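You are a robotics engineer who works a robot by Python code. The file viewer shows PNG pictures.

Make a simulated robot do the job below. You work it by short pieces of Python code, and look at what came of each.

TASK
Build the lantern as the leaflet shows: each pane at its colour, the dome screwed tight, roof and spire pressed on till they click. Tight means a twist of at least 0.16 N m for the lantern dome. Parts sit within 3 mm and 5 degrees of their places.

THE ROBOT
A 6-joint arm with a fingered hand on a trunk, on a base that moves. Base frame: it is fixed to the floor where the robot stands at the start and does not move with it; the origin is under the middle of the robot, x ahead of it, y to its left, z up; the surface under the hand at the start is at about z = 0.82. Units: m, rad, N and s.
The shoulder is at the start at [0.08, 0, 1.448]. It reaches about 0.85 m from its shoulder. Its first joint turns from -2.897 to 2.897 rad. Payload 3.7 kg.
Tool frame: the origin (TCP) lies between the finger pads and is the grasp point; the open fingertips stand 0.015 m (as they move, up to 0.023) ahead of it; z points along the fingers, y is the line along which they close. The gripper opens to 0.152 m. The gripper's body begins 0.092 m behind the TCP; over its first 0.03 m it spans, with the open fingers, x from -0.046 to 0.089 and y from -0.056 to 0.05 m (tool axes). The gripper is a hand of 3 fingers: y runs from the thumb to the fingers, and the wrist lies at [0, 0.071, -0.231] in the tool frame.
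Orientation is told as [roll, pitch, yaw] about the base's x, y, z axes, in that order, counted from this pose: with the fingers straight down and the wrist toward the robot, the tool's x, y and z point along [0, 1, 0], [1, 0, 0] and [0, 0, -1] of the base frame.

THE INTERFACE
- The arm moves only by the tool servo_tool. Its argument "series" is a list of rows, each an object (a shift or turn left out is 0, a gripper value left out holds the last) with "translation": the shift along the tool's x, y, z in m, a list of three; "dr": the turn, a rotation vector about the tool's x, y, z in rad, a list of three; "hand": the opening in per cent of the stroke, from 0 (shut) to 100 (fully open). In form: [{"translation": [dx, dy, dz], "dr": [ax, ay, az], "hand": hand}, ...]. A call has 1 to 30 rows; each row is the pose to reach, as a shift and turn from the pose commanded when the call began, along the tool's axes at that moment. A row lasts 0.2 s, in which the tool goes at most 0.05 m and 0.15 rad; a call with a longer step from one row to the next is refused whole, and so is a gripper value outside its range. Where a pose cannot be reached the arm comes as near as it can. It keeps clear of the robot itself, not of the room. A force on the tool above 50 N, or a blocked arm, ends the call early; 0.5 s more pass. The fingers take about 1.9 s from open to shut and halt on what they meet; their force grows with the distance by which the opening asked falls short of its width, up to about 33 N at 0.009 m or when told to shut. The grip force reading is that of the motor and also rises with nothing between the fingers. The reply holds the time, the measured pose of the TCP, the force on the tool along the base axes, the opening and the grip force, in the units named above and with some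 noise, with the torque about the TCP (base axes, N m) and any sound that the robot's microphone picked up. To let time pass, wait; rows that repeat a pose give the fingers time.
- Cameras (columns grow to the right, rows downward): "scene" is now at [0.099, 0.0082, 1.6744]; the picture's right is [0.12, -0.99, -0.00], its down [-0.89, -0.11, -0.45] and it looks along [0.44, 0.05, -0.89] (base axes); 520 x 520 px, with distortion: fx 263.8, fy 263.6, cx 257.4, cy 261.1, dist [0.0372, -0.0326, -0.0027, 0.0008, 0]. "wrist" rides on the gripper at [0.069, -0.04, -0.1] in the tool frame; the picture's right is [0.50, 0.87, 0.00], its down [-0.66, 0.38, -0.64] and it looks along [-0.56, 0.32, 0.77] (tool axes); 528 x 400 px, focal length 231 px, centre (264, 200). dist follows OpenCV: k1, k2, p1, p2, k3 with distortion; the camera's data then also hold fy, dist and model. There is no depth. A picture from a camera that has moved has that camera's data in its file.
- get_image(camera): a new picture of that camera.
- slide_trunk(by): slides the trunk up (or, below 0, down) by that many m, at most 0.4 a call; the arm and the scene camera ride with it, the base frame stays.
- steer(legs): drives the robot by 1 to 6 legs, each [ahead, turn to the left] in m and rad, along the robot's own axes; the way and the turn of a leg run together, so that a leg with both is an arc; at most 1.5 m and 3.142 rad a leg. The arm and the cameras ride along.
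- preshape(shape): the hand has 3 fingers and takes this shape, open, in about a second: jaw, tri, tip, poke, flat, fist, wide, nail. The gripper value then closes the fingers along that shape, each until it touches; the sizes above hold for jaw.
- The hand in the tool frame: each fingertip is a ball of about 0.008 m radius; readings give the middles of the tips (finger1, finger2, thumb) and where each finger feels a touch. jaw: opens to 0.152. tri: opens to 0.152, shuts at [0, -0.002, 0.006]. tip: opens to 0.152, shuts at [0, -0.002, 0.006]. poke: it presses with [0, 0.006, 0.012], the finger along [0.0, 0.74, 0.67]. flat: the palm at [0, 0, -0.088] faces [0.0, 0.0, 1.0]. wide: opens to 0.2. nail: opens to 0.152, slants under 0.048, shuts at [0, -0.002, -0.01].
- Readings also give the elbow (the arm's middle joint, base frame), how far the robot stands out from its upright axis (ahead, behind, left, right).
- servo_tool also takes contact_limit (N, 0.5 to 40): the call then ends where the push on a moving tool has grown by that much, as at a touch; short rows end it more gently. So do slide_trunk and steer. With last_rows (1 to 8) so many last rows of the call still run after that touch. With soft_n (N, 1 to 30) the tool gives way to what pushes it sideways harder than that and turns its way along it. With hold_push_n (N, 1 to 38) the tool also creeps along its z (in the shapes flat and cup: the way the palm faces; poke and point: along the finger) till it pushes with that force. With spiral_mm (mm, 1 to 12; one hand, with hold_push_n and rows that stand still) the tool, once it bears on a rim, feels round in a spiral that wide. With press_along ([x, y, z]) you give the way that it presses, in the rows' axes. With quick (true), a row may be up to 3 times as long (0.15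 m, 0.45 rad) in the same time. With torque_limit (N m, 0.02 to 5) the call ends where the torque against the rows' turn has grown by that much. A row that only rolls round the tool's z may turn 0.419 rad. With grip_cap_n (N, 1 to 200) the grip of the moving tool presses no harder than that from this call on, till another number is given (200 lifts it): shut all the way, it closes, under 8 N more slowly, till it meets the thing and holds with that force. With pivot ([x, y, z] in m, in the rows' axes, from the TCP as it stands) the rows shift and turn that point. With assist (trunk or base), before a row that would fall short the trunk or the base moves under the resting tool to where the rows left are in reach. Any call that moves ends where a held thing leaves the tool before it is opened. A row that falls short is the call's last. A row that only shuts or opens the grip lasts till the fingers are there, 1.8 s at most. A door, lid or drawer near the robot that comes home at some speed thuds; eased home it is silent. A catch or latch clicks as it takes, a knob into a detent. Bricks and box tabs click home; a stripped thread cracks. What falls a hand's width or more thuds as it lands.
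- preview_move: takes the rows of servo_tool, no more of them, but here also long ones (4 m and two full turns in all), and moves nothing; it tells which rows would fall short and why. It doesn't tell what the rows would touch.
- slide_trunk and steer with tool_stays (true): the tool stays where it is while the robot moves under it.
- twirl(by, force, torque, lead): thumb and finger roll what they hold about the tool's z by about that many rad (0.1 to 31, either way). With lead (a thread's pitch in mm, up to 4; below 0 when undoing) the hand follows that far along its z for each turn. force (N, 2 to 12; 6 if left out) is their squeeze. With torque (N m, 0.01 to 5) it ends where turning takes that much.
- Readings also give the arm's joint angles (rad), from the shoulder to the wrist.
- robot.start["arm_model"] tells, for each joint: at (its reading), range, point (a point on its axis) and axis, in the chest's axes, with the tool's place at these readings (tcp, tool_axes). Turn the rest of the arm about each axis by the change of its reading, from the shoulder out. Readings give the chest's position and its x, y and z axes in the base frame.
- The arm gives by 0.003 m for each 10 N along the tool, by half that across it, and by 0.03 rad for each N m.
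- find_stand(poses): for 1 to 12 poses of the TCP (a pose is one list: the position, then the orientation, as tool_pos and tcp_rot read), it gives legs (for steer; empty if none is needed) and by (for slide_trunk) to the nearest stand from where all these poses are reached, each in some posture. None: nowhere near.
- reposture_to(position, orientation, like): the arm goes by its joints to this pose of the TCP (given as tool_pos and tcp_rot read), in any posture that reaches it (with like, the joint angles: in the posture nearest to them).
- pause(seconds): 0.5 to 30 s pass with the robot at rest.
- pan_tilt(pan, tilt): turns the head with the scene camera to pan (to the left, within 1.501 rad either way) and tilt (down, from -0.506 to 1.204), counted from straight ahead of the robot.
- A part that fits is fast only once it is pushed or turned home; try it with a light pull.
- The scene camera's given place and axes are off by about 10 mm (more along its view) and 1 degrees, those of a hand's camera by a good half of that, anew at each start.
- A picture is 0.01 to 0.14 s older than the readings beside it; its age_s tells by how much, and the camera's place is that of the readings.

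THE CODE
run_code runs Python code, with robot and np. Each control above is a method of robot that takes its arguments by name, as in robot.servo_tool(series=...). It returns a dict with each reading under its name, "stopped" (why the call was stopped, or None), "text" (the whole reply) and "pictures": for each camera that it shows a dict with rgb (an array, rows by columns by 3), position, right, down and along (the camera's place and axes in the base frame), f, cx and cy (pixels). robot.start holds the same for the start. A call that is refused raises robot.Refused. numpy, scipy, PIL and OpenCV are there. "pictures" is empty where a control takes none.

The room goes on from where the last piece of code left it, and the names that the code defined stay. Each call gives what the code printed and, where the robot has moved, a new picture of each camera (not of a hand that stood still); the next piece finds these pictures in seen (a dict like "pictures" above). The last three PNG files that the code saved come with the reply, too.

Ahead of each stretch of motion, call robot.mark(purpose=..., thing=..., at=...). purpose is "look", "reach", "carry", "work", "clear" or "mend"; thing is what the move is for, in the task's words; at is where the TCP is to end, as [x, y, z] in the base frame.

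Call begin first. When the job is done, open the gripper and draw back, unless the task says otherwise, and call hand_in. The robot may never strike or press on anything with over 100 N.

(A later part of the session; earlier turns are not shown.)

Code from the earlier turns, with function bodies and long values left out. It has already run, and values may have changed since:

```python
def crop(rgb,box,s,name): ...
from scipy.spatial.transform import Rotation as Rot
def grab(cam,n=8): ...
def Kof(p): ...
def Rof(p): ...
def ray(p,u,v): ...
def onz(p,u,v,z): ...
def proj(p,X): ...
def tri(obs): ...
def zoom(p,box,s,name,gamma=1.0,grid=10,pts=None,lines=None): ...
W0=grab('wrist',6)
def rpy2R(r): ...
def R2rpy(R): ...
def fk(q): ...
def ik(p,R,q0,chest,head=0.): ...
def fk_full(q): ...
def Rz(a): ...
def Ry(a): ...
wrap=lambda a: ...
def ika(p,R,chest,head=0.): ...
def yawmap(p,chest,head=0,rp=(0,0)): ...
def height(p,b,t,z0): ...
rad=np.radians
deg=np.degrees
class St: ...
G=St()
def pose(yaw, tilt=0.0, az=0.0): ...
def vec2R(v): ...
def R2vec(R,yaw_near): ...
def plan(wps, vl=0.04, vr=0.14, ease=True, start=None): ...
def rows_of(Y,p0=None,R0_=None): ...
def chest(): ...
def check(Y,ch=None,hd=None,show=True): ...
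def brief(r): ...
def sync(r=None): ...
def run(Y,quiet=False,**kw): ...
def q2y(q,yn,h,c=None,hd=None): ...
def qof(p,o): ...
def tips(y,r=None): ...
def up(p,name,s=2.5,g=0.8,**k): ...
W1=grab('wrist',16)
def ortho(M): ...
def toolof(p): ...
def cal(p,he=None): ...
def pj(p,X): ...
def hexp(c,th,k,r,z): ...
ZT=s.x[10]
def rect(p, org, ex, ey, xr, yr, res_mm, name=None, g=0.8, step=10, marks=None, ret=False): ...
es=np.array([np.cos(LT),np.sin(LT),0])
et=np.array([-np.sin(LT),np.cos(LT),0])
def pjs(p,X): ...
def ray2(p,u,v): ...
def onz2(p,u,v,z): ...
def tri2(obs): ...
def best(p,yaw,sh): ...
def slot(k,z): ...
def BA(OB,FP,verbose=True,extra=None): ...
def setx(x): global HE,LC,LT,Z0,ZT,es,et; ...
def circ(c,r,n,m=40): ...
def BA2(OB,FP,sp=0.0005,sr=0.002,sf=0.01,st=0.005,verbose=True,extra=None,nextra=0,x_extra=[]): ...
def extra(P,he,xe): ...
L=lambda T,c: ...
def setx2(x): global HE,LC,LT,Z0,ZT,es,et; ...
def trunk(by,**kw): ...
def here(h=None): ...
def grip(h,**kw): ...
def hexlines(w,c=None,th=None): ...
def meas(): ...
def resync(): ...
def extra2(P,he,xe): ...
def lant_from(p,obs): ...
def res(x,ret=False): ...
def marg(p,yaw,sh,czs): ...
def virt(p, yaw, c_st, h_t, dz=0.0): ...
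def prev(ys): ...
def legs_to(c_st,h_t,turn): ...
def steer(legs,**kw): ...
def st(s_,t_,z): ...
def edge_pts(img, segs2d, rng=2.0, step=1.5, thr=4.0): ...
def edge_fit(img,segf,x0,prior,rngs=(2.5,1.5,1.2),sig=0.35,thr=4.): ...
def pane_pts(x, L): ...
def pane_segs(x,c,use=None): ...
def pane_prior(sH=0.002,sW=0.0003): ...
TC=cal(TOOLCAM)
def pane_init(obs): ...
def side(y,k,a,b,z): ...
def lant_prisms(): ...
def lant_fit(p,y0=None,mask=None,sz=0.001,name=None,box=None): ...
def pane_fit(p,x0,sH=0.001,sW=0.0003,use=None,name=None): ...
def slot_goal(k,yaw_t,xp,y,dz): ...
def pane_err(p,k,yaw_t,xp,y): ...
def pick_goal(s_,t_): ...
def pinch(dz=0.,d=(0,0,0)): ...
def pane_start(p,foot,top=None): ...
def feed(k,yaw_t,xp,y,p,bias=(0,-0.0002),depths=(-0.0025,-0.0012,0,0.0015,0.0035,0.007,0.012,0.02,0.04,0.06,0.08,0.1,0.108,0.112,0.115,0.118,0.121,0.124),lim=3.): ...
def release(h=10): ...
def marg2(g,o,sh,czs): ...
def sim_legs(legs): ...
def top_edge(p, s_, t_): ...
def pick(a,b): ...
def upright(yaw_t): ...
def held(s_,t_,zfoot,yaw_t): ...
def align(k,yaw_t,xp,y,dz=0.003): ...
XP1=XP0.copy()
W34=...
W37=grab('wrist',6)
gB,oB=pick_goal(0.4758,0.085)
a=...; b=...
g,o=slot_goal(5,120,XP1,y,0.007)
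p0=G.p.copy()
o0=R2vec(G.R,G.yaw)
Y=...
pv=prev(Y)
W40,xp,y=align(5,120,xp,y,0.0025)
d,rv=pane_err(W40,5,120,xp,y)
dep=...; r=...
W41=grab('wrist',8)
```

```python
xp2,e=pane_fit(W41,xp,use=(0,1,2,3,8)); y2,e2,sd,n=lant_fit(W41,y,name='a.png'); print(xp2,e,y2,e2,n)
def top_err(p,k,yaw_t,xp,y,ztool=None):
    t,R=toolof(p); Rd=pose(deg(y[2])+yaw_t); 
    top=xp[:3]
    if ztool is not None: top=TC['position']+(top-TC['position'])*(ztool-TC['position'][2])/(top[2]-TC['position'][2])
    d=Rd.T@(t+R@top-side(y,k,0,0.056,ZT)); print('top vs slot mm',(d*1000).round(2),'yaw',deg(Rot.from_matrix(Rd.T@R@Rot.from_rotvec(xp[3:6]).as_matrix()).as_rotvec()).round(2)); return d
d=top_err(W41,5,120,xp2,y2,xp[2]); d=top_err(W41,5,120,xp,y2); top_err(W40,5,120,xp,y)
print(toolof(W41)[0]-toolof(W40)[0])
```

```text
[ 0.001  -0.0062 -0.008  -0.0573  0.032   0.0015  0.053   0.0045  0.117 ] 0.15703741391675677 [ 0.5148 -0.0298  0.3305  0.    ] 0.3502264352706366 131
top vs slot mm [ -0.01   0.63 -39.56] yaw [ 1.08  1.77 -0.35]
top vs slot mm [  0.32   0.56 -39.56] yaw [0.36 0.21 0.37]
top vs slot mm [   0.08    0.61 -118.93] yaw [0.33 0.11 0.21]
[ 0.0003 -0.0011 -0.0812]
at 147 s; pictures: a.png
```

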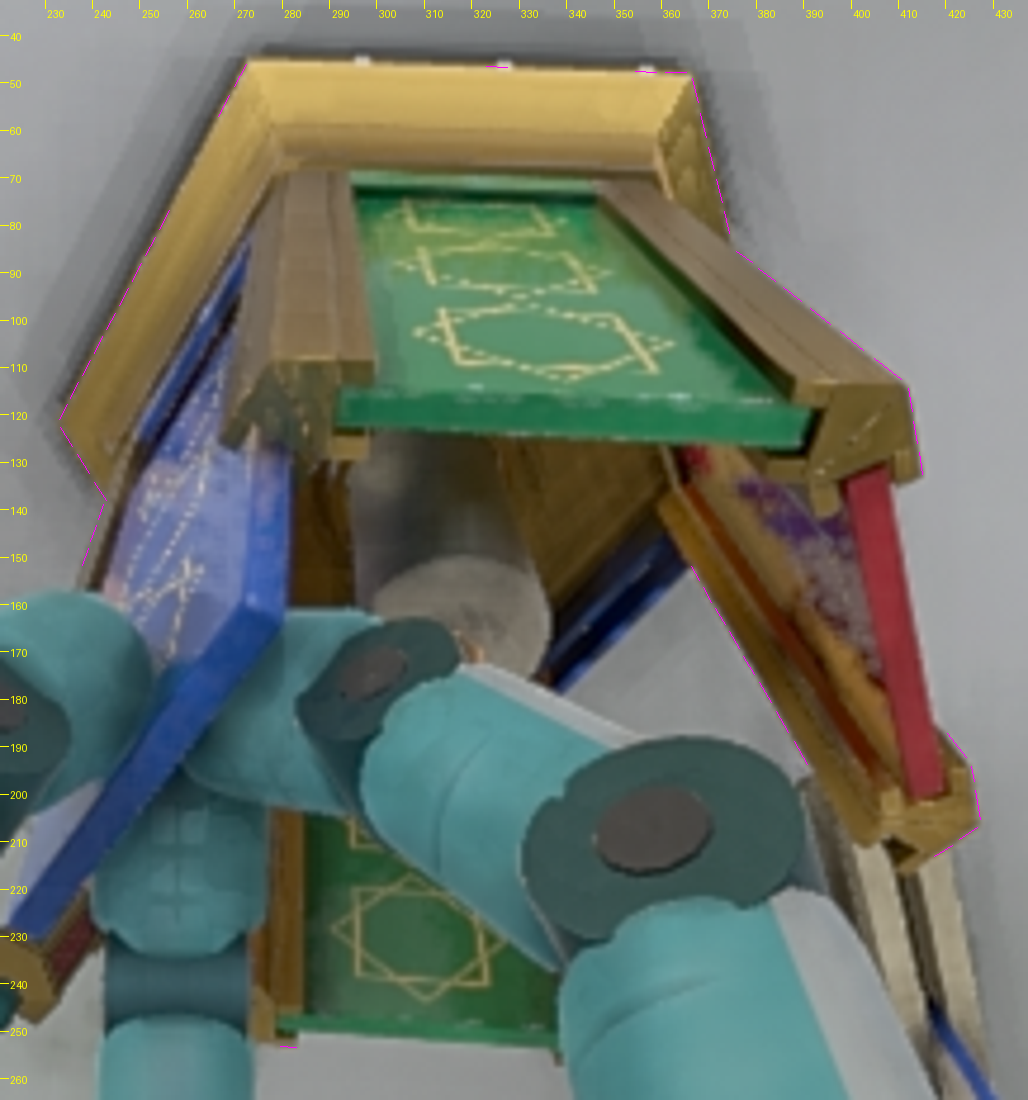

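```python
resync(); o=R2vec(G.R,G.yaw); Rd=pose(deg(y2[2])+120)
Y=np.array([np.r_[G.p+Rd@[-0.0001,-0.0005,z],o,0] for z in (0.004,0.012,0.022,0.030,0.034,0.037,0.040,0.043,0.046)])
z0=G.p[2]; r=run(Y,contact_limit=4); print('depth',dep+z0-meas()[0][2])
W42=grab('wrist',8); zoom(W42,(180,60,390,260),6,'b.png',0.8)
```

```text
t: 149.4
tool_pos: [0.5518, -0.0635, 0.9642]
tcp_rot: [0.002, 0.077, 2.432]
ft_force: [-0.6, -2.2, 0.3]
wrist_torque: [-0.01, -0.01, -0.01]
gripper_width: 0.006
grip_force: 9.9
shape: jaw
fingertips: [[0.0071, 0.004, 0.0037], [-0.006, 0.0036, 0.0042], [0.0002, -0.0119, 0.0062]]
touch: [[0.0051, 0.0, 0.0051], [-0.005, -0.0005, 0.0058], [0.0001, -0.0075, 0.0063]]
joint angles: [-0.466, 0.761, 0.0, 0.948, -0.569, -1.169, -2.276]
elbow: [0.2234, -0.0253, 1.1878]
joints allow a turn about the tool's z of: [0.524, -0.524]
trunk travel left (down, up): [-0.77, 0.07]
robot x, y, heading: [-0.1124, -0.0154, -0.385]
stands out: [0.688, 0.268, 0.304, 0.304]
chest position: [-0.1123, -0.0172, 1.4095]
chest axes: [[0.9256, -0.3786, 0.0002], [0.3786, 0.9256, 0.0003], [-0.0003, -0.0002, 1.0]]
head pan, tilt: [0.12, 1.107]
stopped in row 9: the force on the tool changed by as much as was asked; the commanded pose now lies on the row's line, as far along as the tool got
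depth 0.1171655919123834
at 149 s; pictures: scene, wrist, b.png
```

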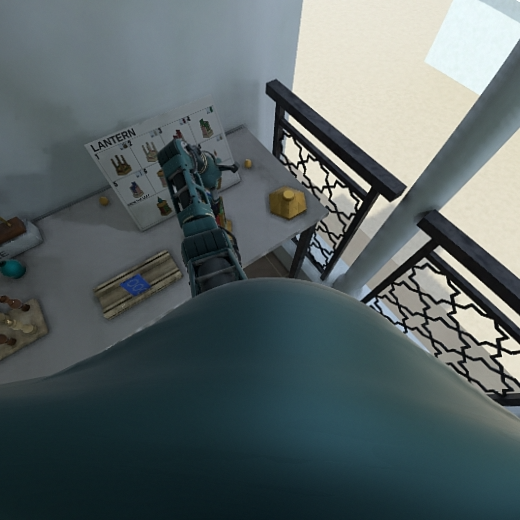

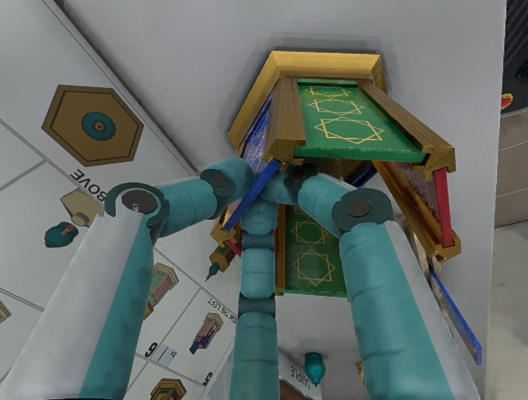

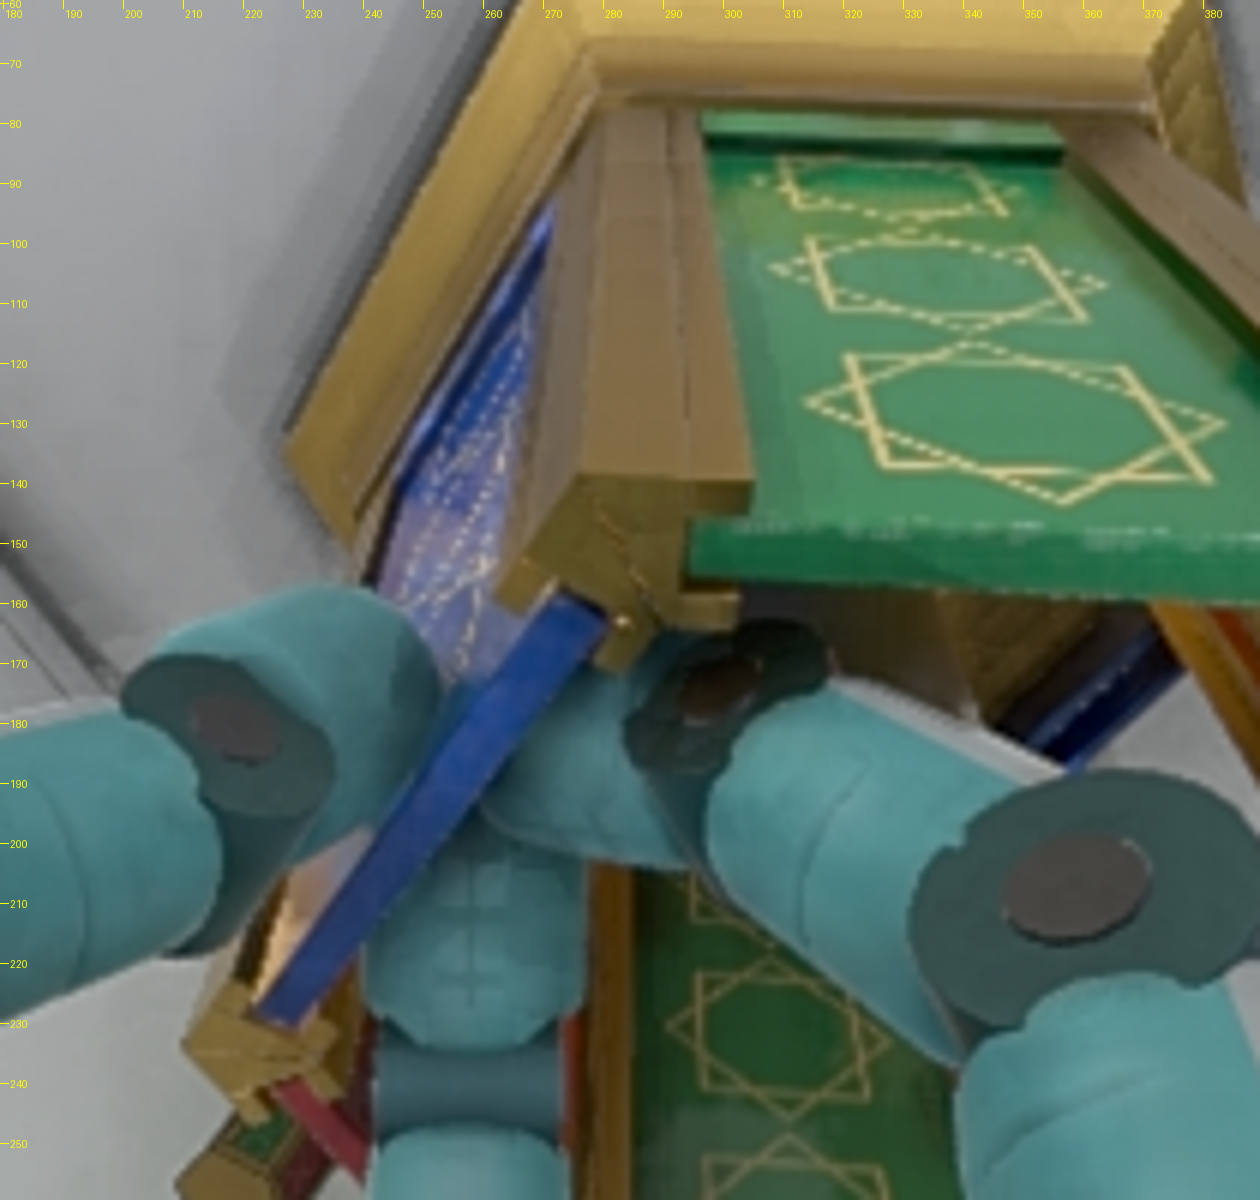

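```python
robot.mark(purpose='clear',thing='blue pane',at=[G.p[0],G.p[1],1.005])
o=release(10)
r=run(plan([(G.p+[0,0,0.035],o,12)],vl=0.02),quiet=True)
W43=grab('wrist',6); zoom(W43,(180,20,460,280),4.5,'b.png',0.8)
gB,oB=pick_goal(0.396,0.0842)
robot.mark(purpose='reach',thing='blue pane',at=gB.tolist())
Y=plan([(st(0.47,-0.16,1.015),upright(135),18),(gB+[0,0,0.055]-0.04*et+0.01*es,upright(171),24),(gB+[0,0,0.028],oB,25)]); print(check(Y,show=False)); pv=prev(Y); print(pv)
if 'every row' in pv:
    r=run(Y); W44=grab('wrist',10); a,b,dz=top_edge(W44,0.396,0.0842)
```

```text
stopped : None | t : 150.7 | tool_pos : [0.5555, -0.061, 0.9634] | tcp_rot : [0.002, 0.077, 2.432] | ft_force : [1.4, -0.4, 0.3] | mean force : [-1.13, -0.98, 0.24] | wrist_torque : [0.02, 0.0, -0.01] | gripper_width : 0.0153 | grip_force : 0.1 | fingertips : [[0.0116, 0.0075, 0.0055], [-0.0125, 0.0071, 0.0055], [-0.0004, -0.0161, 0.0062]] | joint angles : [-0.469, 0.766, 0.0, 0.939, -0.571, -1.166, -2.271] | joints allow a turn about the tool's z of : [0.524, -0.524] | trunk travel left (down, up) : [-0.77, 0.07] | robot x, y, heading : [-0.1124, -0.0154, -0.385] | chest position : [-0.1117, -0.0168, 1.4095] | 
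err mm [ 3.3  2.4 -0.5]
0.13958826312858674
every row is in reach

stopped : None | t : 154.4 | tool_pos : [0.3414, 0.2061, 0.9704] | tcp_rot : [0.001, 0.079, -2.806] | ft_force : [0.3, 0.0, -0.7] | wrist_torque : [0.03, 0.0, 0.0] | gripper_width : 0.0388 | grip_force : 0.1 | fingertips : [[0.0246, 0.0136, 0.0055], [-0.0244, 0.0134, 0.006], [-0.0001, -0.0276, 0.0061]] | joint angles : [-1.035, 0.278, 0.0, 1.827, -0.222, -1.356, -2.869] | joints allow a turn about the tool's z of : [1.396, 0.0] | trunk travel left (down, up) : [-0.77, 0.07] | robot x, y, heading : [-0.1124, -0.0154, -0.385] | chest position : [-0.112, -0.0169, 1.4095] | 
err mm [-1.5 -0.6  0.3]
top edge s,t 0.3948791011623419 0.0848562234852495 [-0.0011  0.0007 -0.0025  0.0003] 0.07230546033432216
at 154 s; pictures: scene, wrist, b.png, a.png
```

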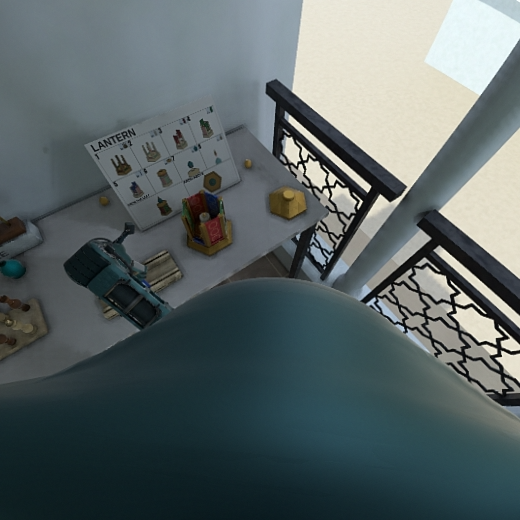

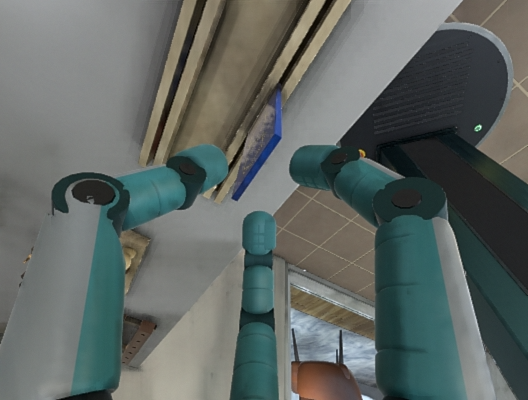

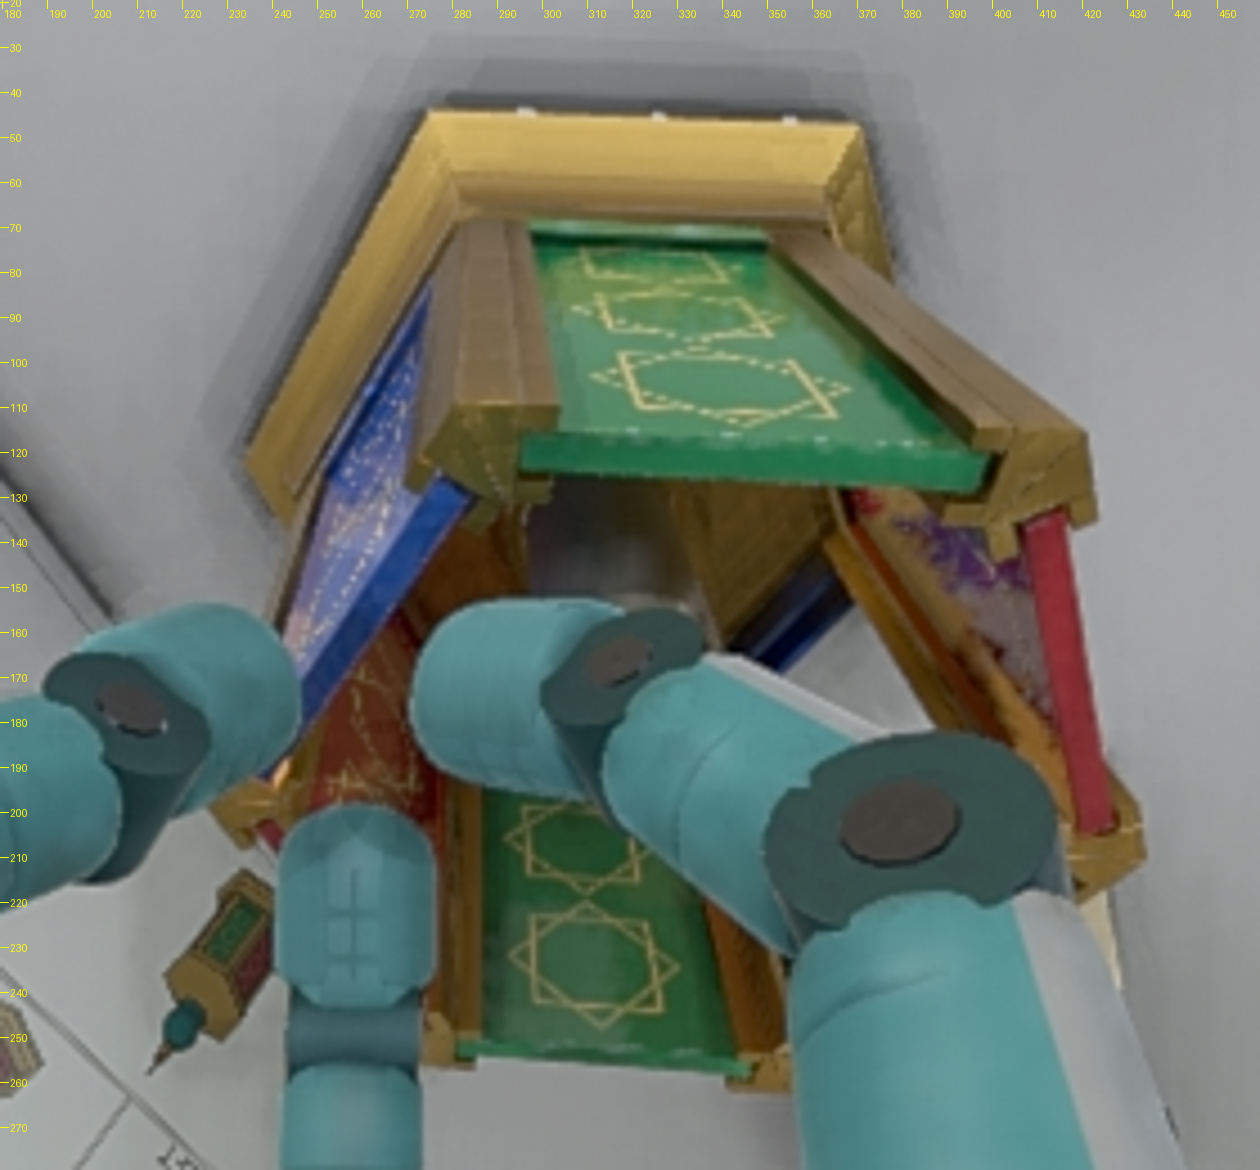

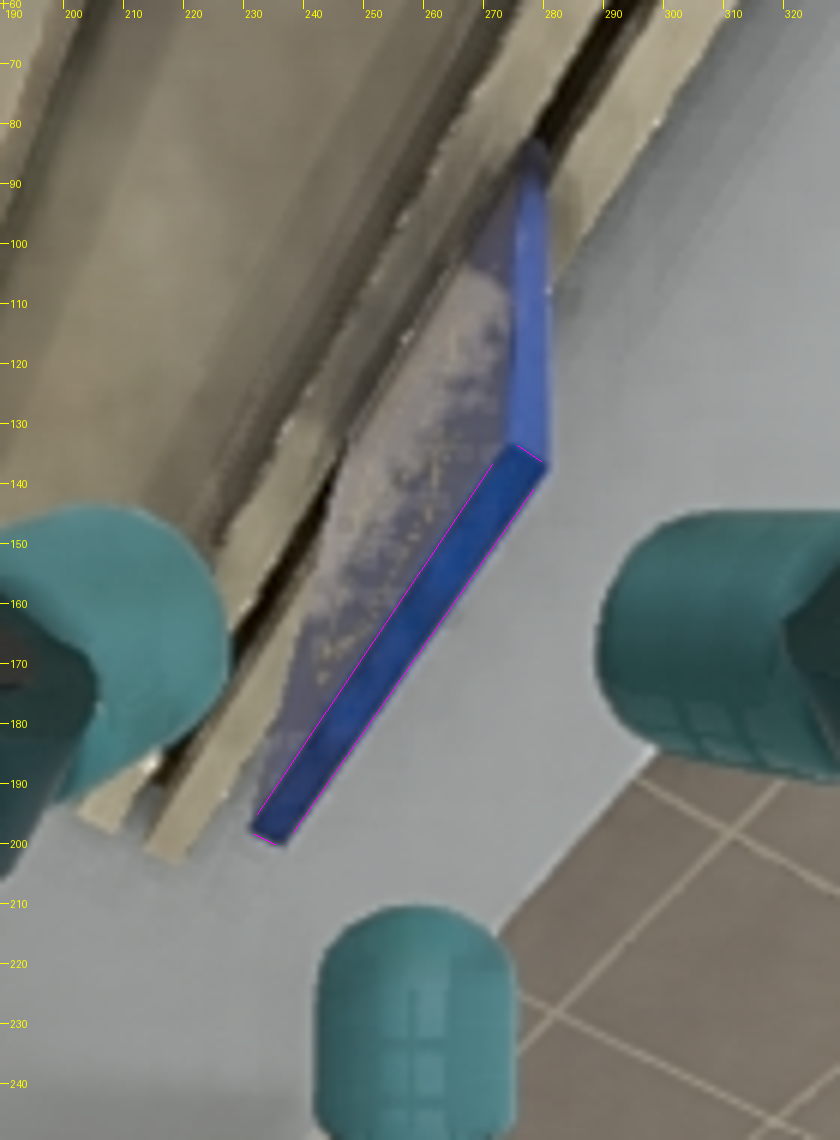

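```python
y3,e2,sd,n=lant_fit(W43,y2); print('lantern',y3,e2,n)
r=pick(a,b)
y=np.array([0.5146,-0.0293,rad(18.85),0.001])
XP1[4]=0.008
g,o=slot_goal(2,120,XP1,y,0.007); p0=G.p.copy(); o0=R2vec(G.R,G.yaw)
Y=plan([(p0+[0,0,0.028],o0,0),held(0.40,0.065,0.925,170),held(0.42,-0.01,0.975,150),held(0.44,-0.095,0.983,130),(g,o,0)],vl=0.035,vr=0.11)
print(check(Y,show=False),len(Y)); pv=prev(Y); print(pv)
if 'every row' in pv and r['grip_force']>7 and r['gripper_width']>0.0015:
    robot.mark(purpose='carry',thing='blue pane',at=[g[0],g[1],0.965])
    r=run(Y)
    W45=grab('wrist',16)
    xp,e=pane_fit(W45,XP1,name='a.png'); xp,e=pane_fit(W45,xp,name='a.png'); y,e2,sd,n=lant_fit(W45,y,name='b.png'); print(xp,e,y,e2,n); pane_err(W45,2,120,xp,y)
```

```text
lantern [ 0.5144 -0.0289  0.3297 -0.0005] 0.3319102903264681 193
0.1412706508201933
stopped : None | t : 157.2 | tool_pos : [0.3434, 0.2081, 0.9435] | tcp_rot : [0.006, 0.077, -2.815] | ft_force : [-0.1, -0.2, -0.5] | mean force : [-0.21, 0.04, -0.13] | wrist_torque : [-0.05, 0.02, 0.01] | gripper_width : 0.0083 | grip_force : 10.1 | fingertips : [[0.0064, 0.0037, 0.0062], [-0.0083, 0.0047, 0.0053], [0.0001, -0.014, 0.0059]] | touch : [[0.0057, -0.001, 0.0063], [-0.0056, -0.0012, 0.0074], [-0.0007, -0.0073, 0.0054]] | joint angles : [-1.042, 0.26, 0.0, 1.745, -0.243, -1.267, -2.833] | joints allow a turn about the tool's z of : [1.571, 0.0] | trunk travel left (down, up) : [-0.77, 0.07] | robot x, y, heading : [-0.1124, -0.0154, -0.385] | chest position : [-0.1117, -0.0167, 1.4095] | 
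err mm [1.8 1.2 1.4]
0.14465474237928921 13
every row is in reach

stopped : None | t : 160.3 | tool_pos : [0.4686, 0.0126, 1.0882] | tcp_rot : [-0.002, 0.075, 2.421] | ft_force : [0.6, 0.4, -0.4] | wrist_torque : [0.0, 0.01, 0.0] | gripper_width : 0.0066 | grip_force : 10.1 | fingertips : [[0.0063, 0.0039, 0.0047], [-0.0054, 0.0029, 0.0046], [0.0, -0.0129, 0.0063]] | touch : [None, None, [-0.0002, -0.0081, 0.0047]] | joint angles : [-0.646, 0.665, 0.0, 1.646, -0.63, -1.765, -2.464] | joints allow a turn about the tool's z of : [0.524, -0.524] | trunk travel left (down, up) : [-0.77, 0.07] | robot x, y, heading : [-0.1124, -0.0154, -0.385] | chest position : [-0.1118, -0.0169, 1.4095] | 
err mm [-0.   1.   0.3]
[ 0.0015 -0.0062 -0.0064 -0.0604  0.0086  0.0008  0.053   0.0044  0.1169] 0.17452221550524344 [ 0.5138 -0.0287  0.33    0.0022] 0.49344687830326106 61
foot vs slot mm (along, across, depth) [ 0.52 -2.24 -7.99] turn deg [0.83 0.28 0.14]
at 160 s; pictures: scene, wrist, a.png, b.png
```

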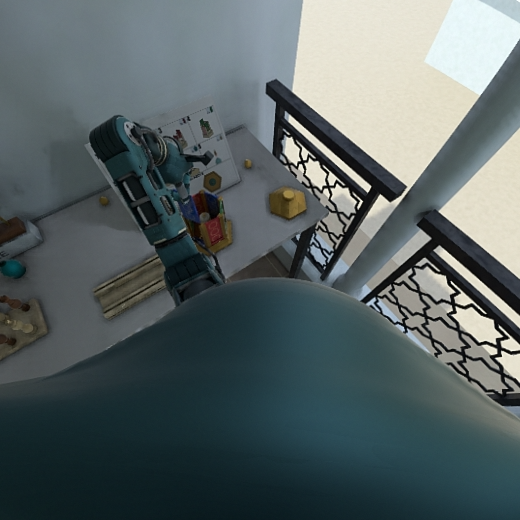

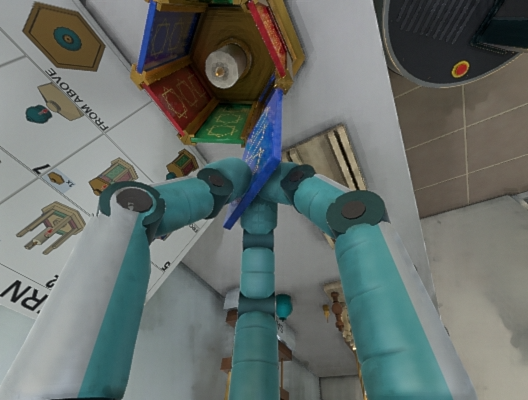

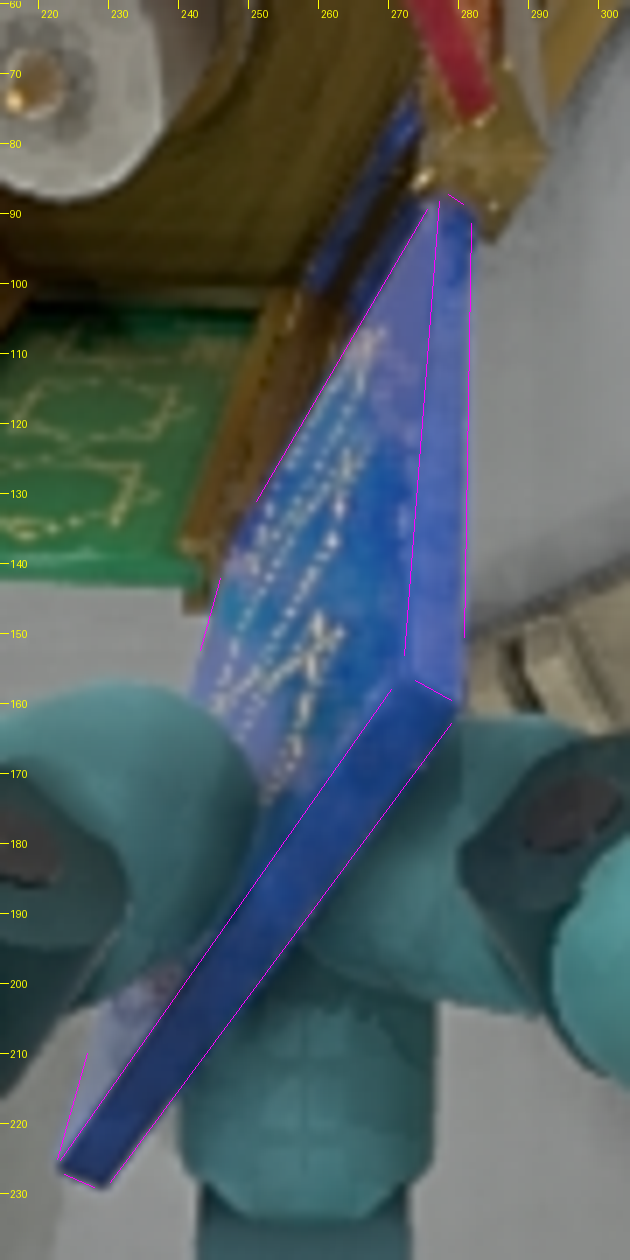

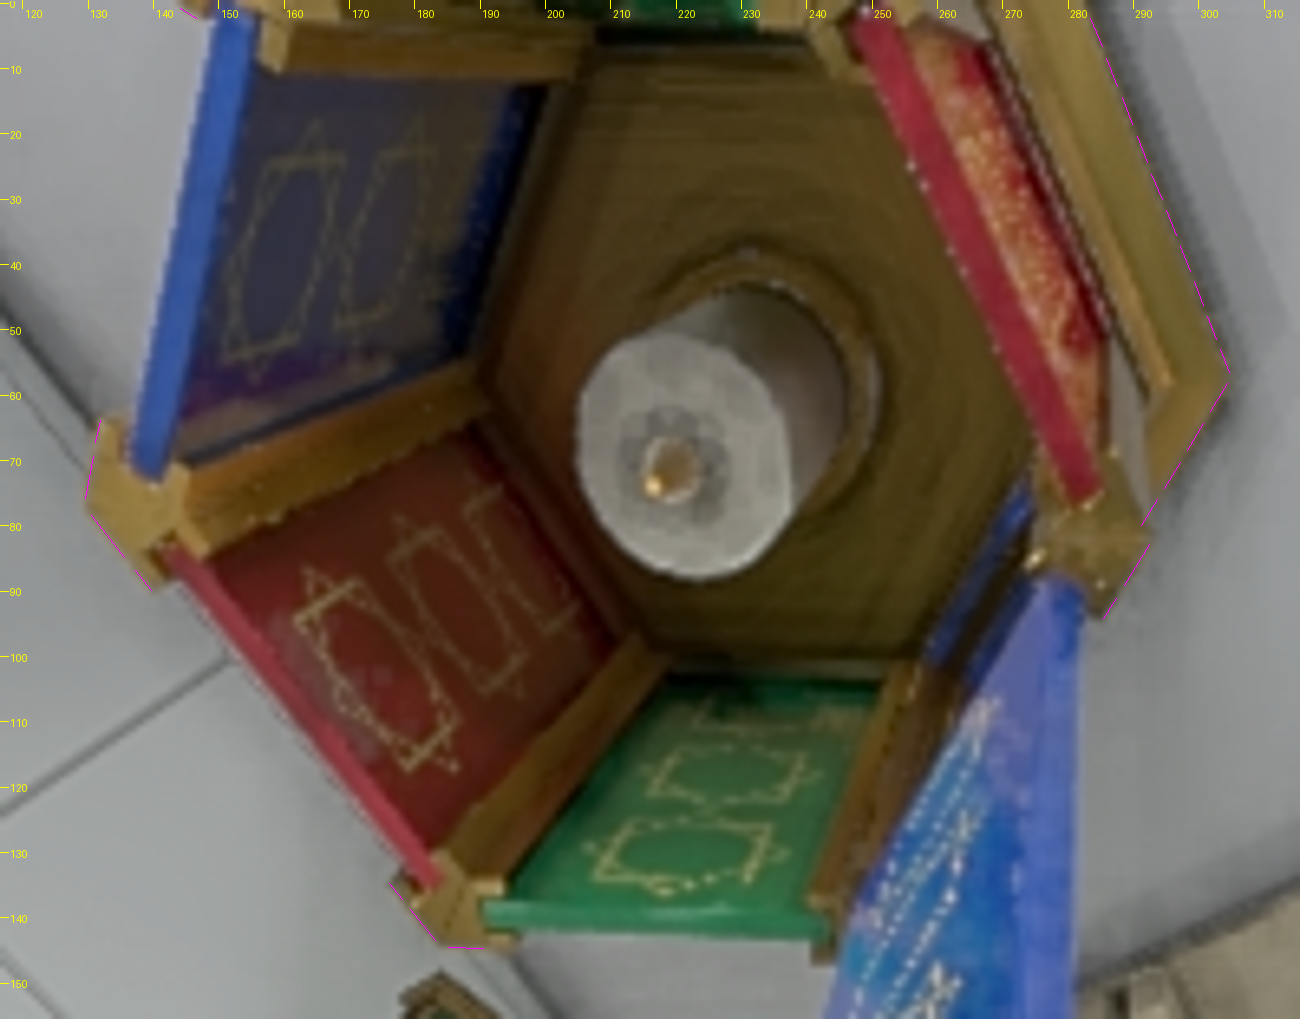

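```python
W46,xp,y=align(2,120,xp,y,0.0025)
d,rv=pane_err(W46,2,120,xp,y)
if abs(d[0])<0.002 and abs(d[1])<0.002 and np.abs(rv).max()<0.015:
    r,dep=feed(2,120,xp,y,W46,depths=(-0.002,-0.001,0,0.0015,0.0035,0.007,0.012,0.02,0.04,0.06,0.08,0.1,0.108,0.112,0.115,0.118,0.121,0.124),lim=3.7)
W47=grab('wrist',8); zoom(W47,(150,60,360,260),6,'b.png',0.8)
```

```text
margin 0.24156643117607346
[ 0.0013 -0.0061 -0.0063 -0.0596  0.0071 -0.      0.053   0.0045  0.1169] 0.17271859055586858 [ 0.5147 -0.0283  0.3332  0.0003] 0.3622017559445016
foot vs slot mm (along, across, depth) [-0.71 -0.89 -3.18] turn deg [ 0.2  -0.2   0.24]
foot vs slot mm (along, across, depth) [-0.71 -0.89 -3.18] turn deg [ 0.2  -0.2   0.24]
foot vs slot mm (along, across, depth) [-0.71 -0.89 -3.18] turn deg [ 0.2  -0.2   0.24]
margin 0.245738299937176
t: 168.1
tool_pos: [0.4687, 0.0118, 0.964]
tcp_rot: [-0.011, 0.062, 2.42]
ft_force: [0.9, -0.7, 0.7]
wrist_torque: [-0.01, -0.01, -0.01]
gripper_width: 0.0062
grip_force: 10.0
shape: jaw
fingertips: [[0.0059, 0.0024, 0.0048], [-0.0054, 0.0029, 0.0046], [0.0, -0.0129, 0.0063]]
touch: [-, -, [-0.0005, -0.008, 0.006]]
joint angles: [-0.639, 0.511, 0.0, 1.422, -0.606, -1.459, -2.246]
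elbow: [0.1507, 0.0053, 1.1276]
joints allow a turn about the tool's z of: [1.222, -0.698]
trunk travel left (down, up): [-0.77, 0.07]
robot x, y, heading: [-0.1124, -0.0154, -0.385]
stands out: [0.584, 0.268, 0.328, 0.304]
chest position: [-0.112, -0.0171, 1.4095]
chest axes: [[0.9256, -0.3785, 0.0], [0.3785, 0.9256, 0.0001], [-0.0001, -0.0001, 1.0]]
head pan, tilt: [0.12, 1.107]
stopped in row 18: the force on the tool changed by as much as was asked; the commanded pose now lies on the row's line, as far along as the tool got
depth reached 0.1166
at 168 s; pictures: scene, wrist, a.png, b.png
```

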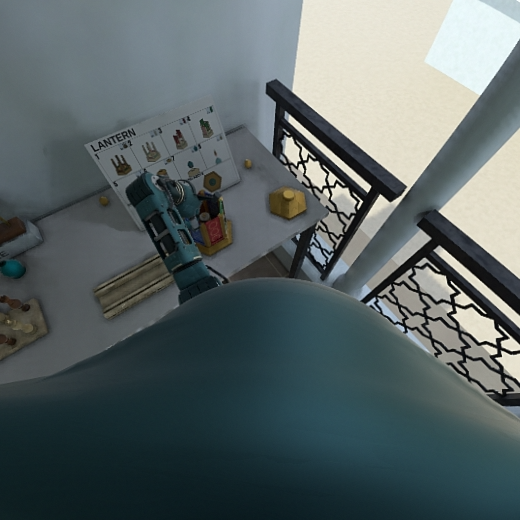

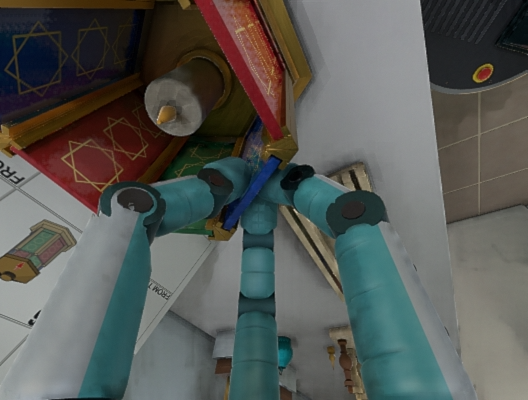

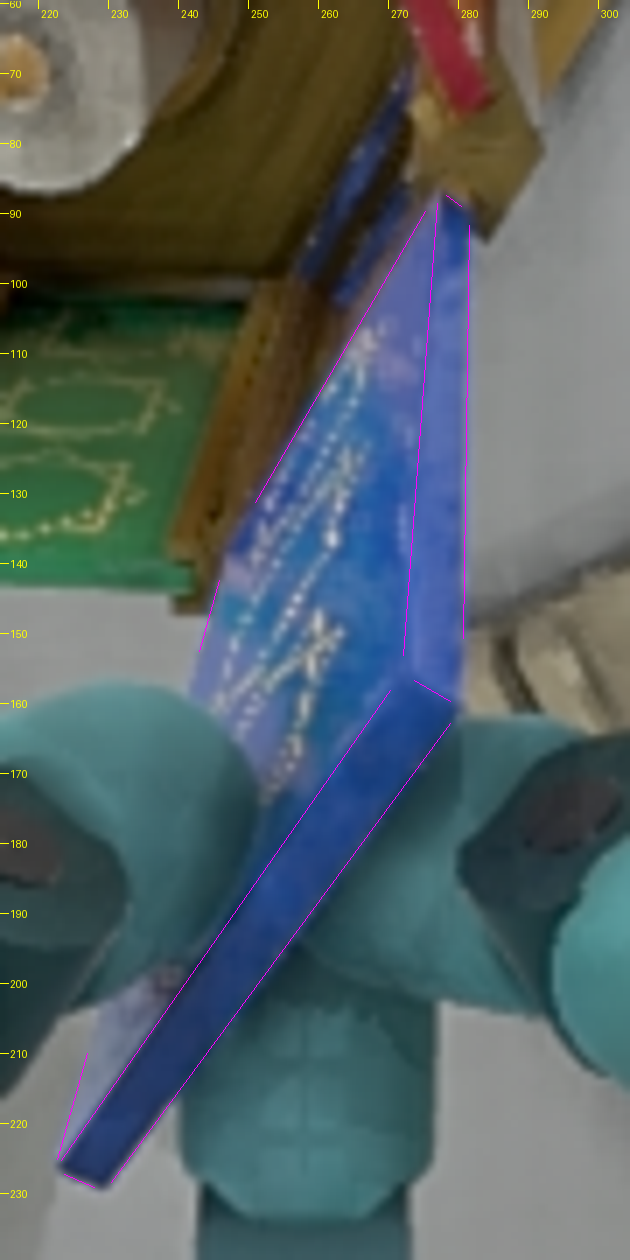

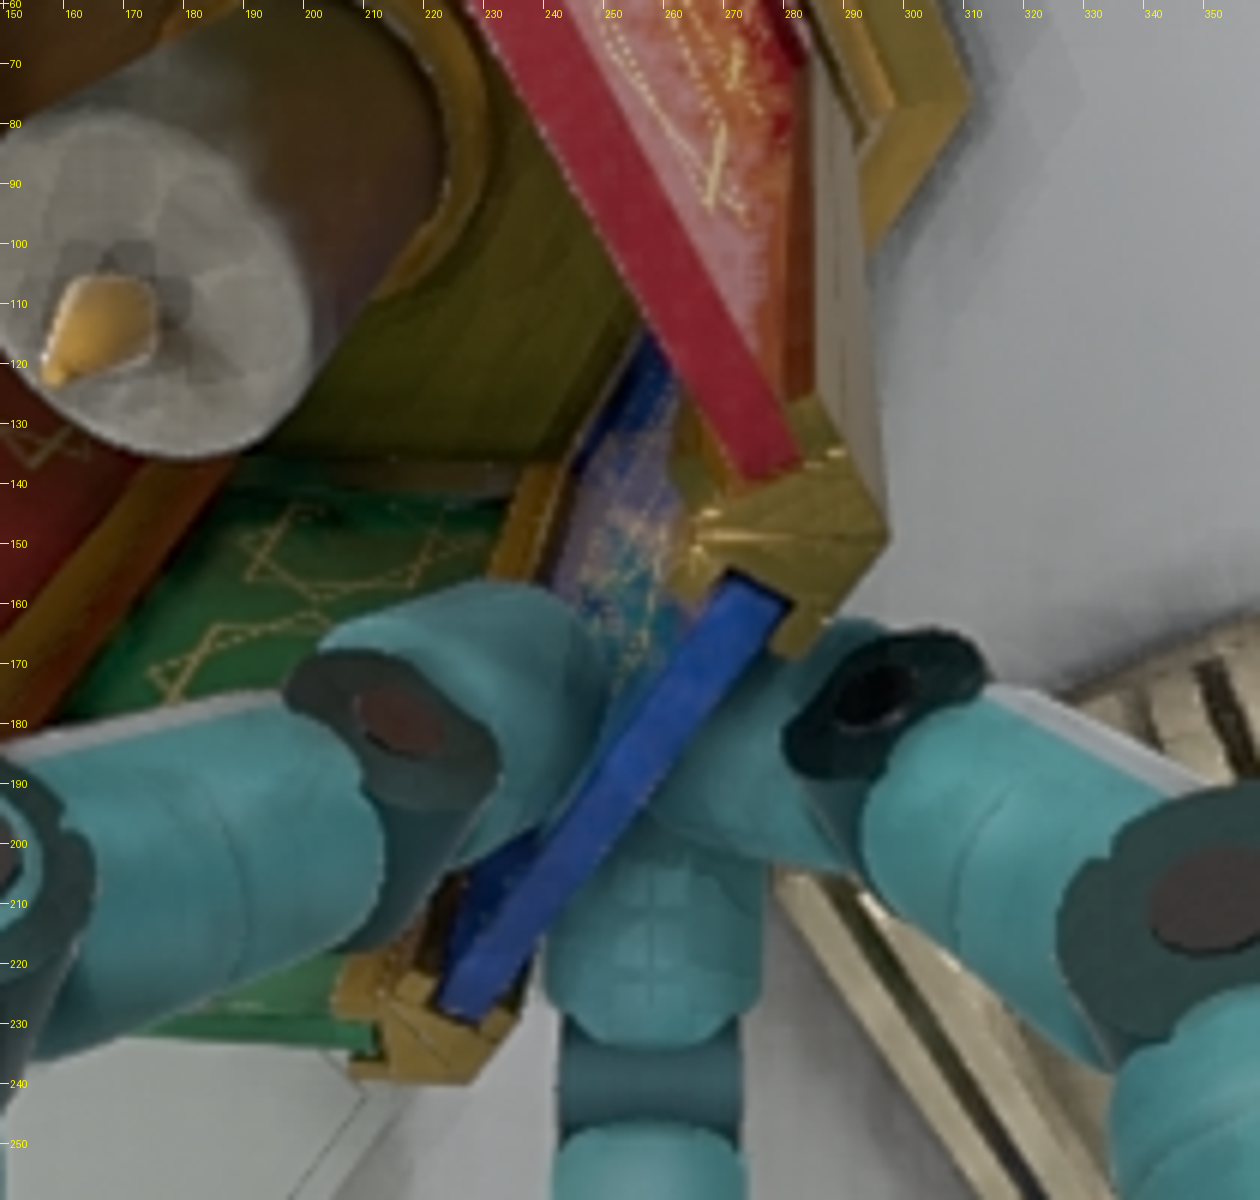

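```python
robot.mark(purpose='clear',thing='blue pane',at=[G.p[0],G.p[1],1.005])
o=release(10)
r=run(plan([(G.p+[0,0,0.04],o,12)],vl=0.02),quiet=True)
W48=grab('wrist',6)
zoom(W34,(15,0,160,115),9,'a.png',0.8)
zoom(W0,(195,180,335,290),9,'b.png',0.8)
zoom(W1,(0,0,150,135),8,'c.png',0.8)
```

```text
stopped : None | t : 169.2 | tool_pos : [0.4687, 0.0121, 0.9636] | tcp_rot : [-0.009, 0.062, 2.42] | ft_force : [0.1, -0.1, 0.4] | mean force : [0.45, -0.54, 0.45] | wrist_torque : [-0.01, -0.01, -0.01] | gripper_width : 0.0156 | grip_force : 0.1 | fingertips : [[0.0143, 0.008, 0.0066], [-0.014, 0.0079, 0.0061], [0.0002, -0.0162, 0.006]] | joint angles : [-0.639, 0.511, 0.0, 1.421, -0.606, -1.459, -2.246] | joints allow a turn about the tool's z of : [1.222, -0.698] | trunk travel left (down, up) : [-0.77, 0.07] | robot x, y, heading : [-0.1124, -0.0154, -0.385] | chest position : [-0.1118, -0.0168, 1.4095] | 
err mm [ 0.9 -0.4  0.6]
at 170 s; pictures: scene, wrist, a.png, b.png, c.png
```

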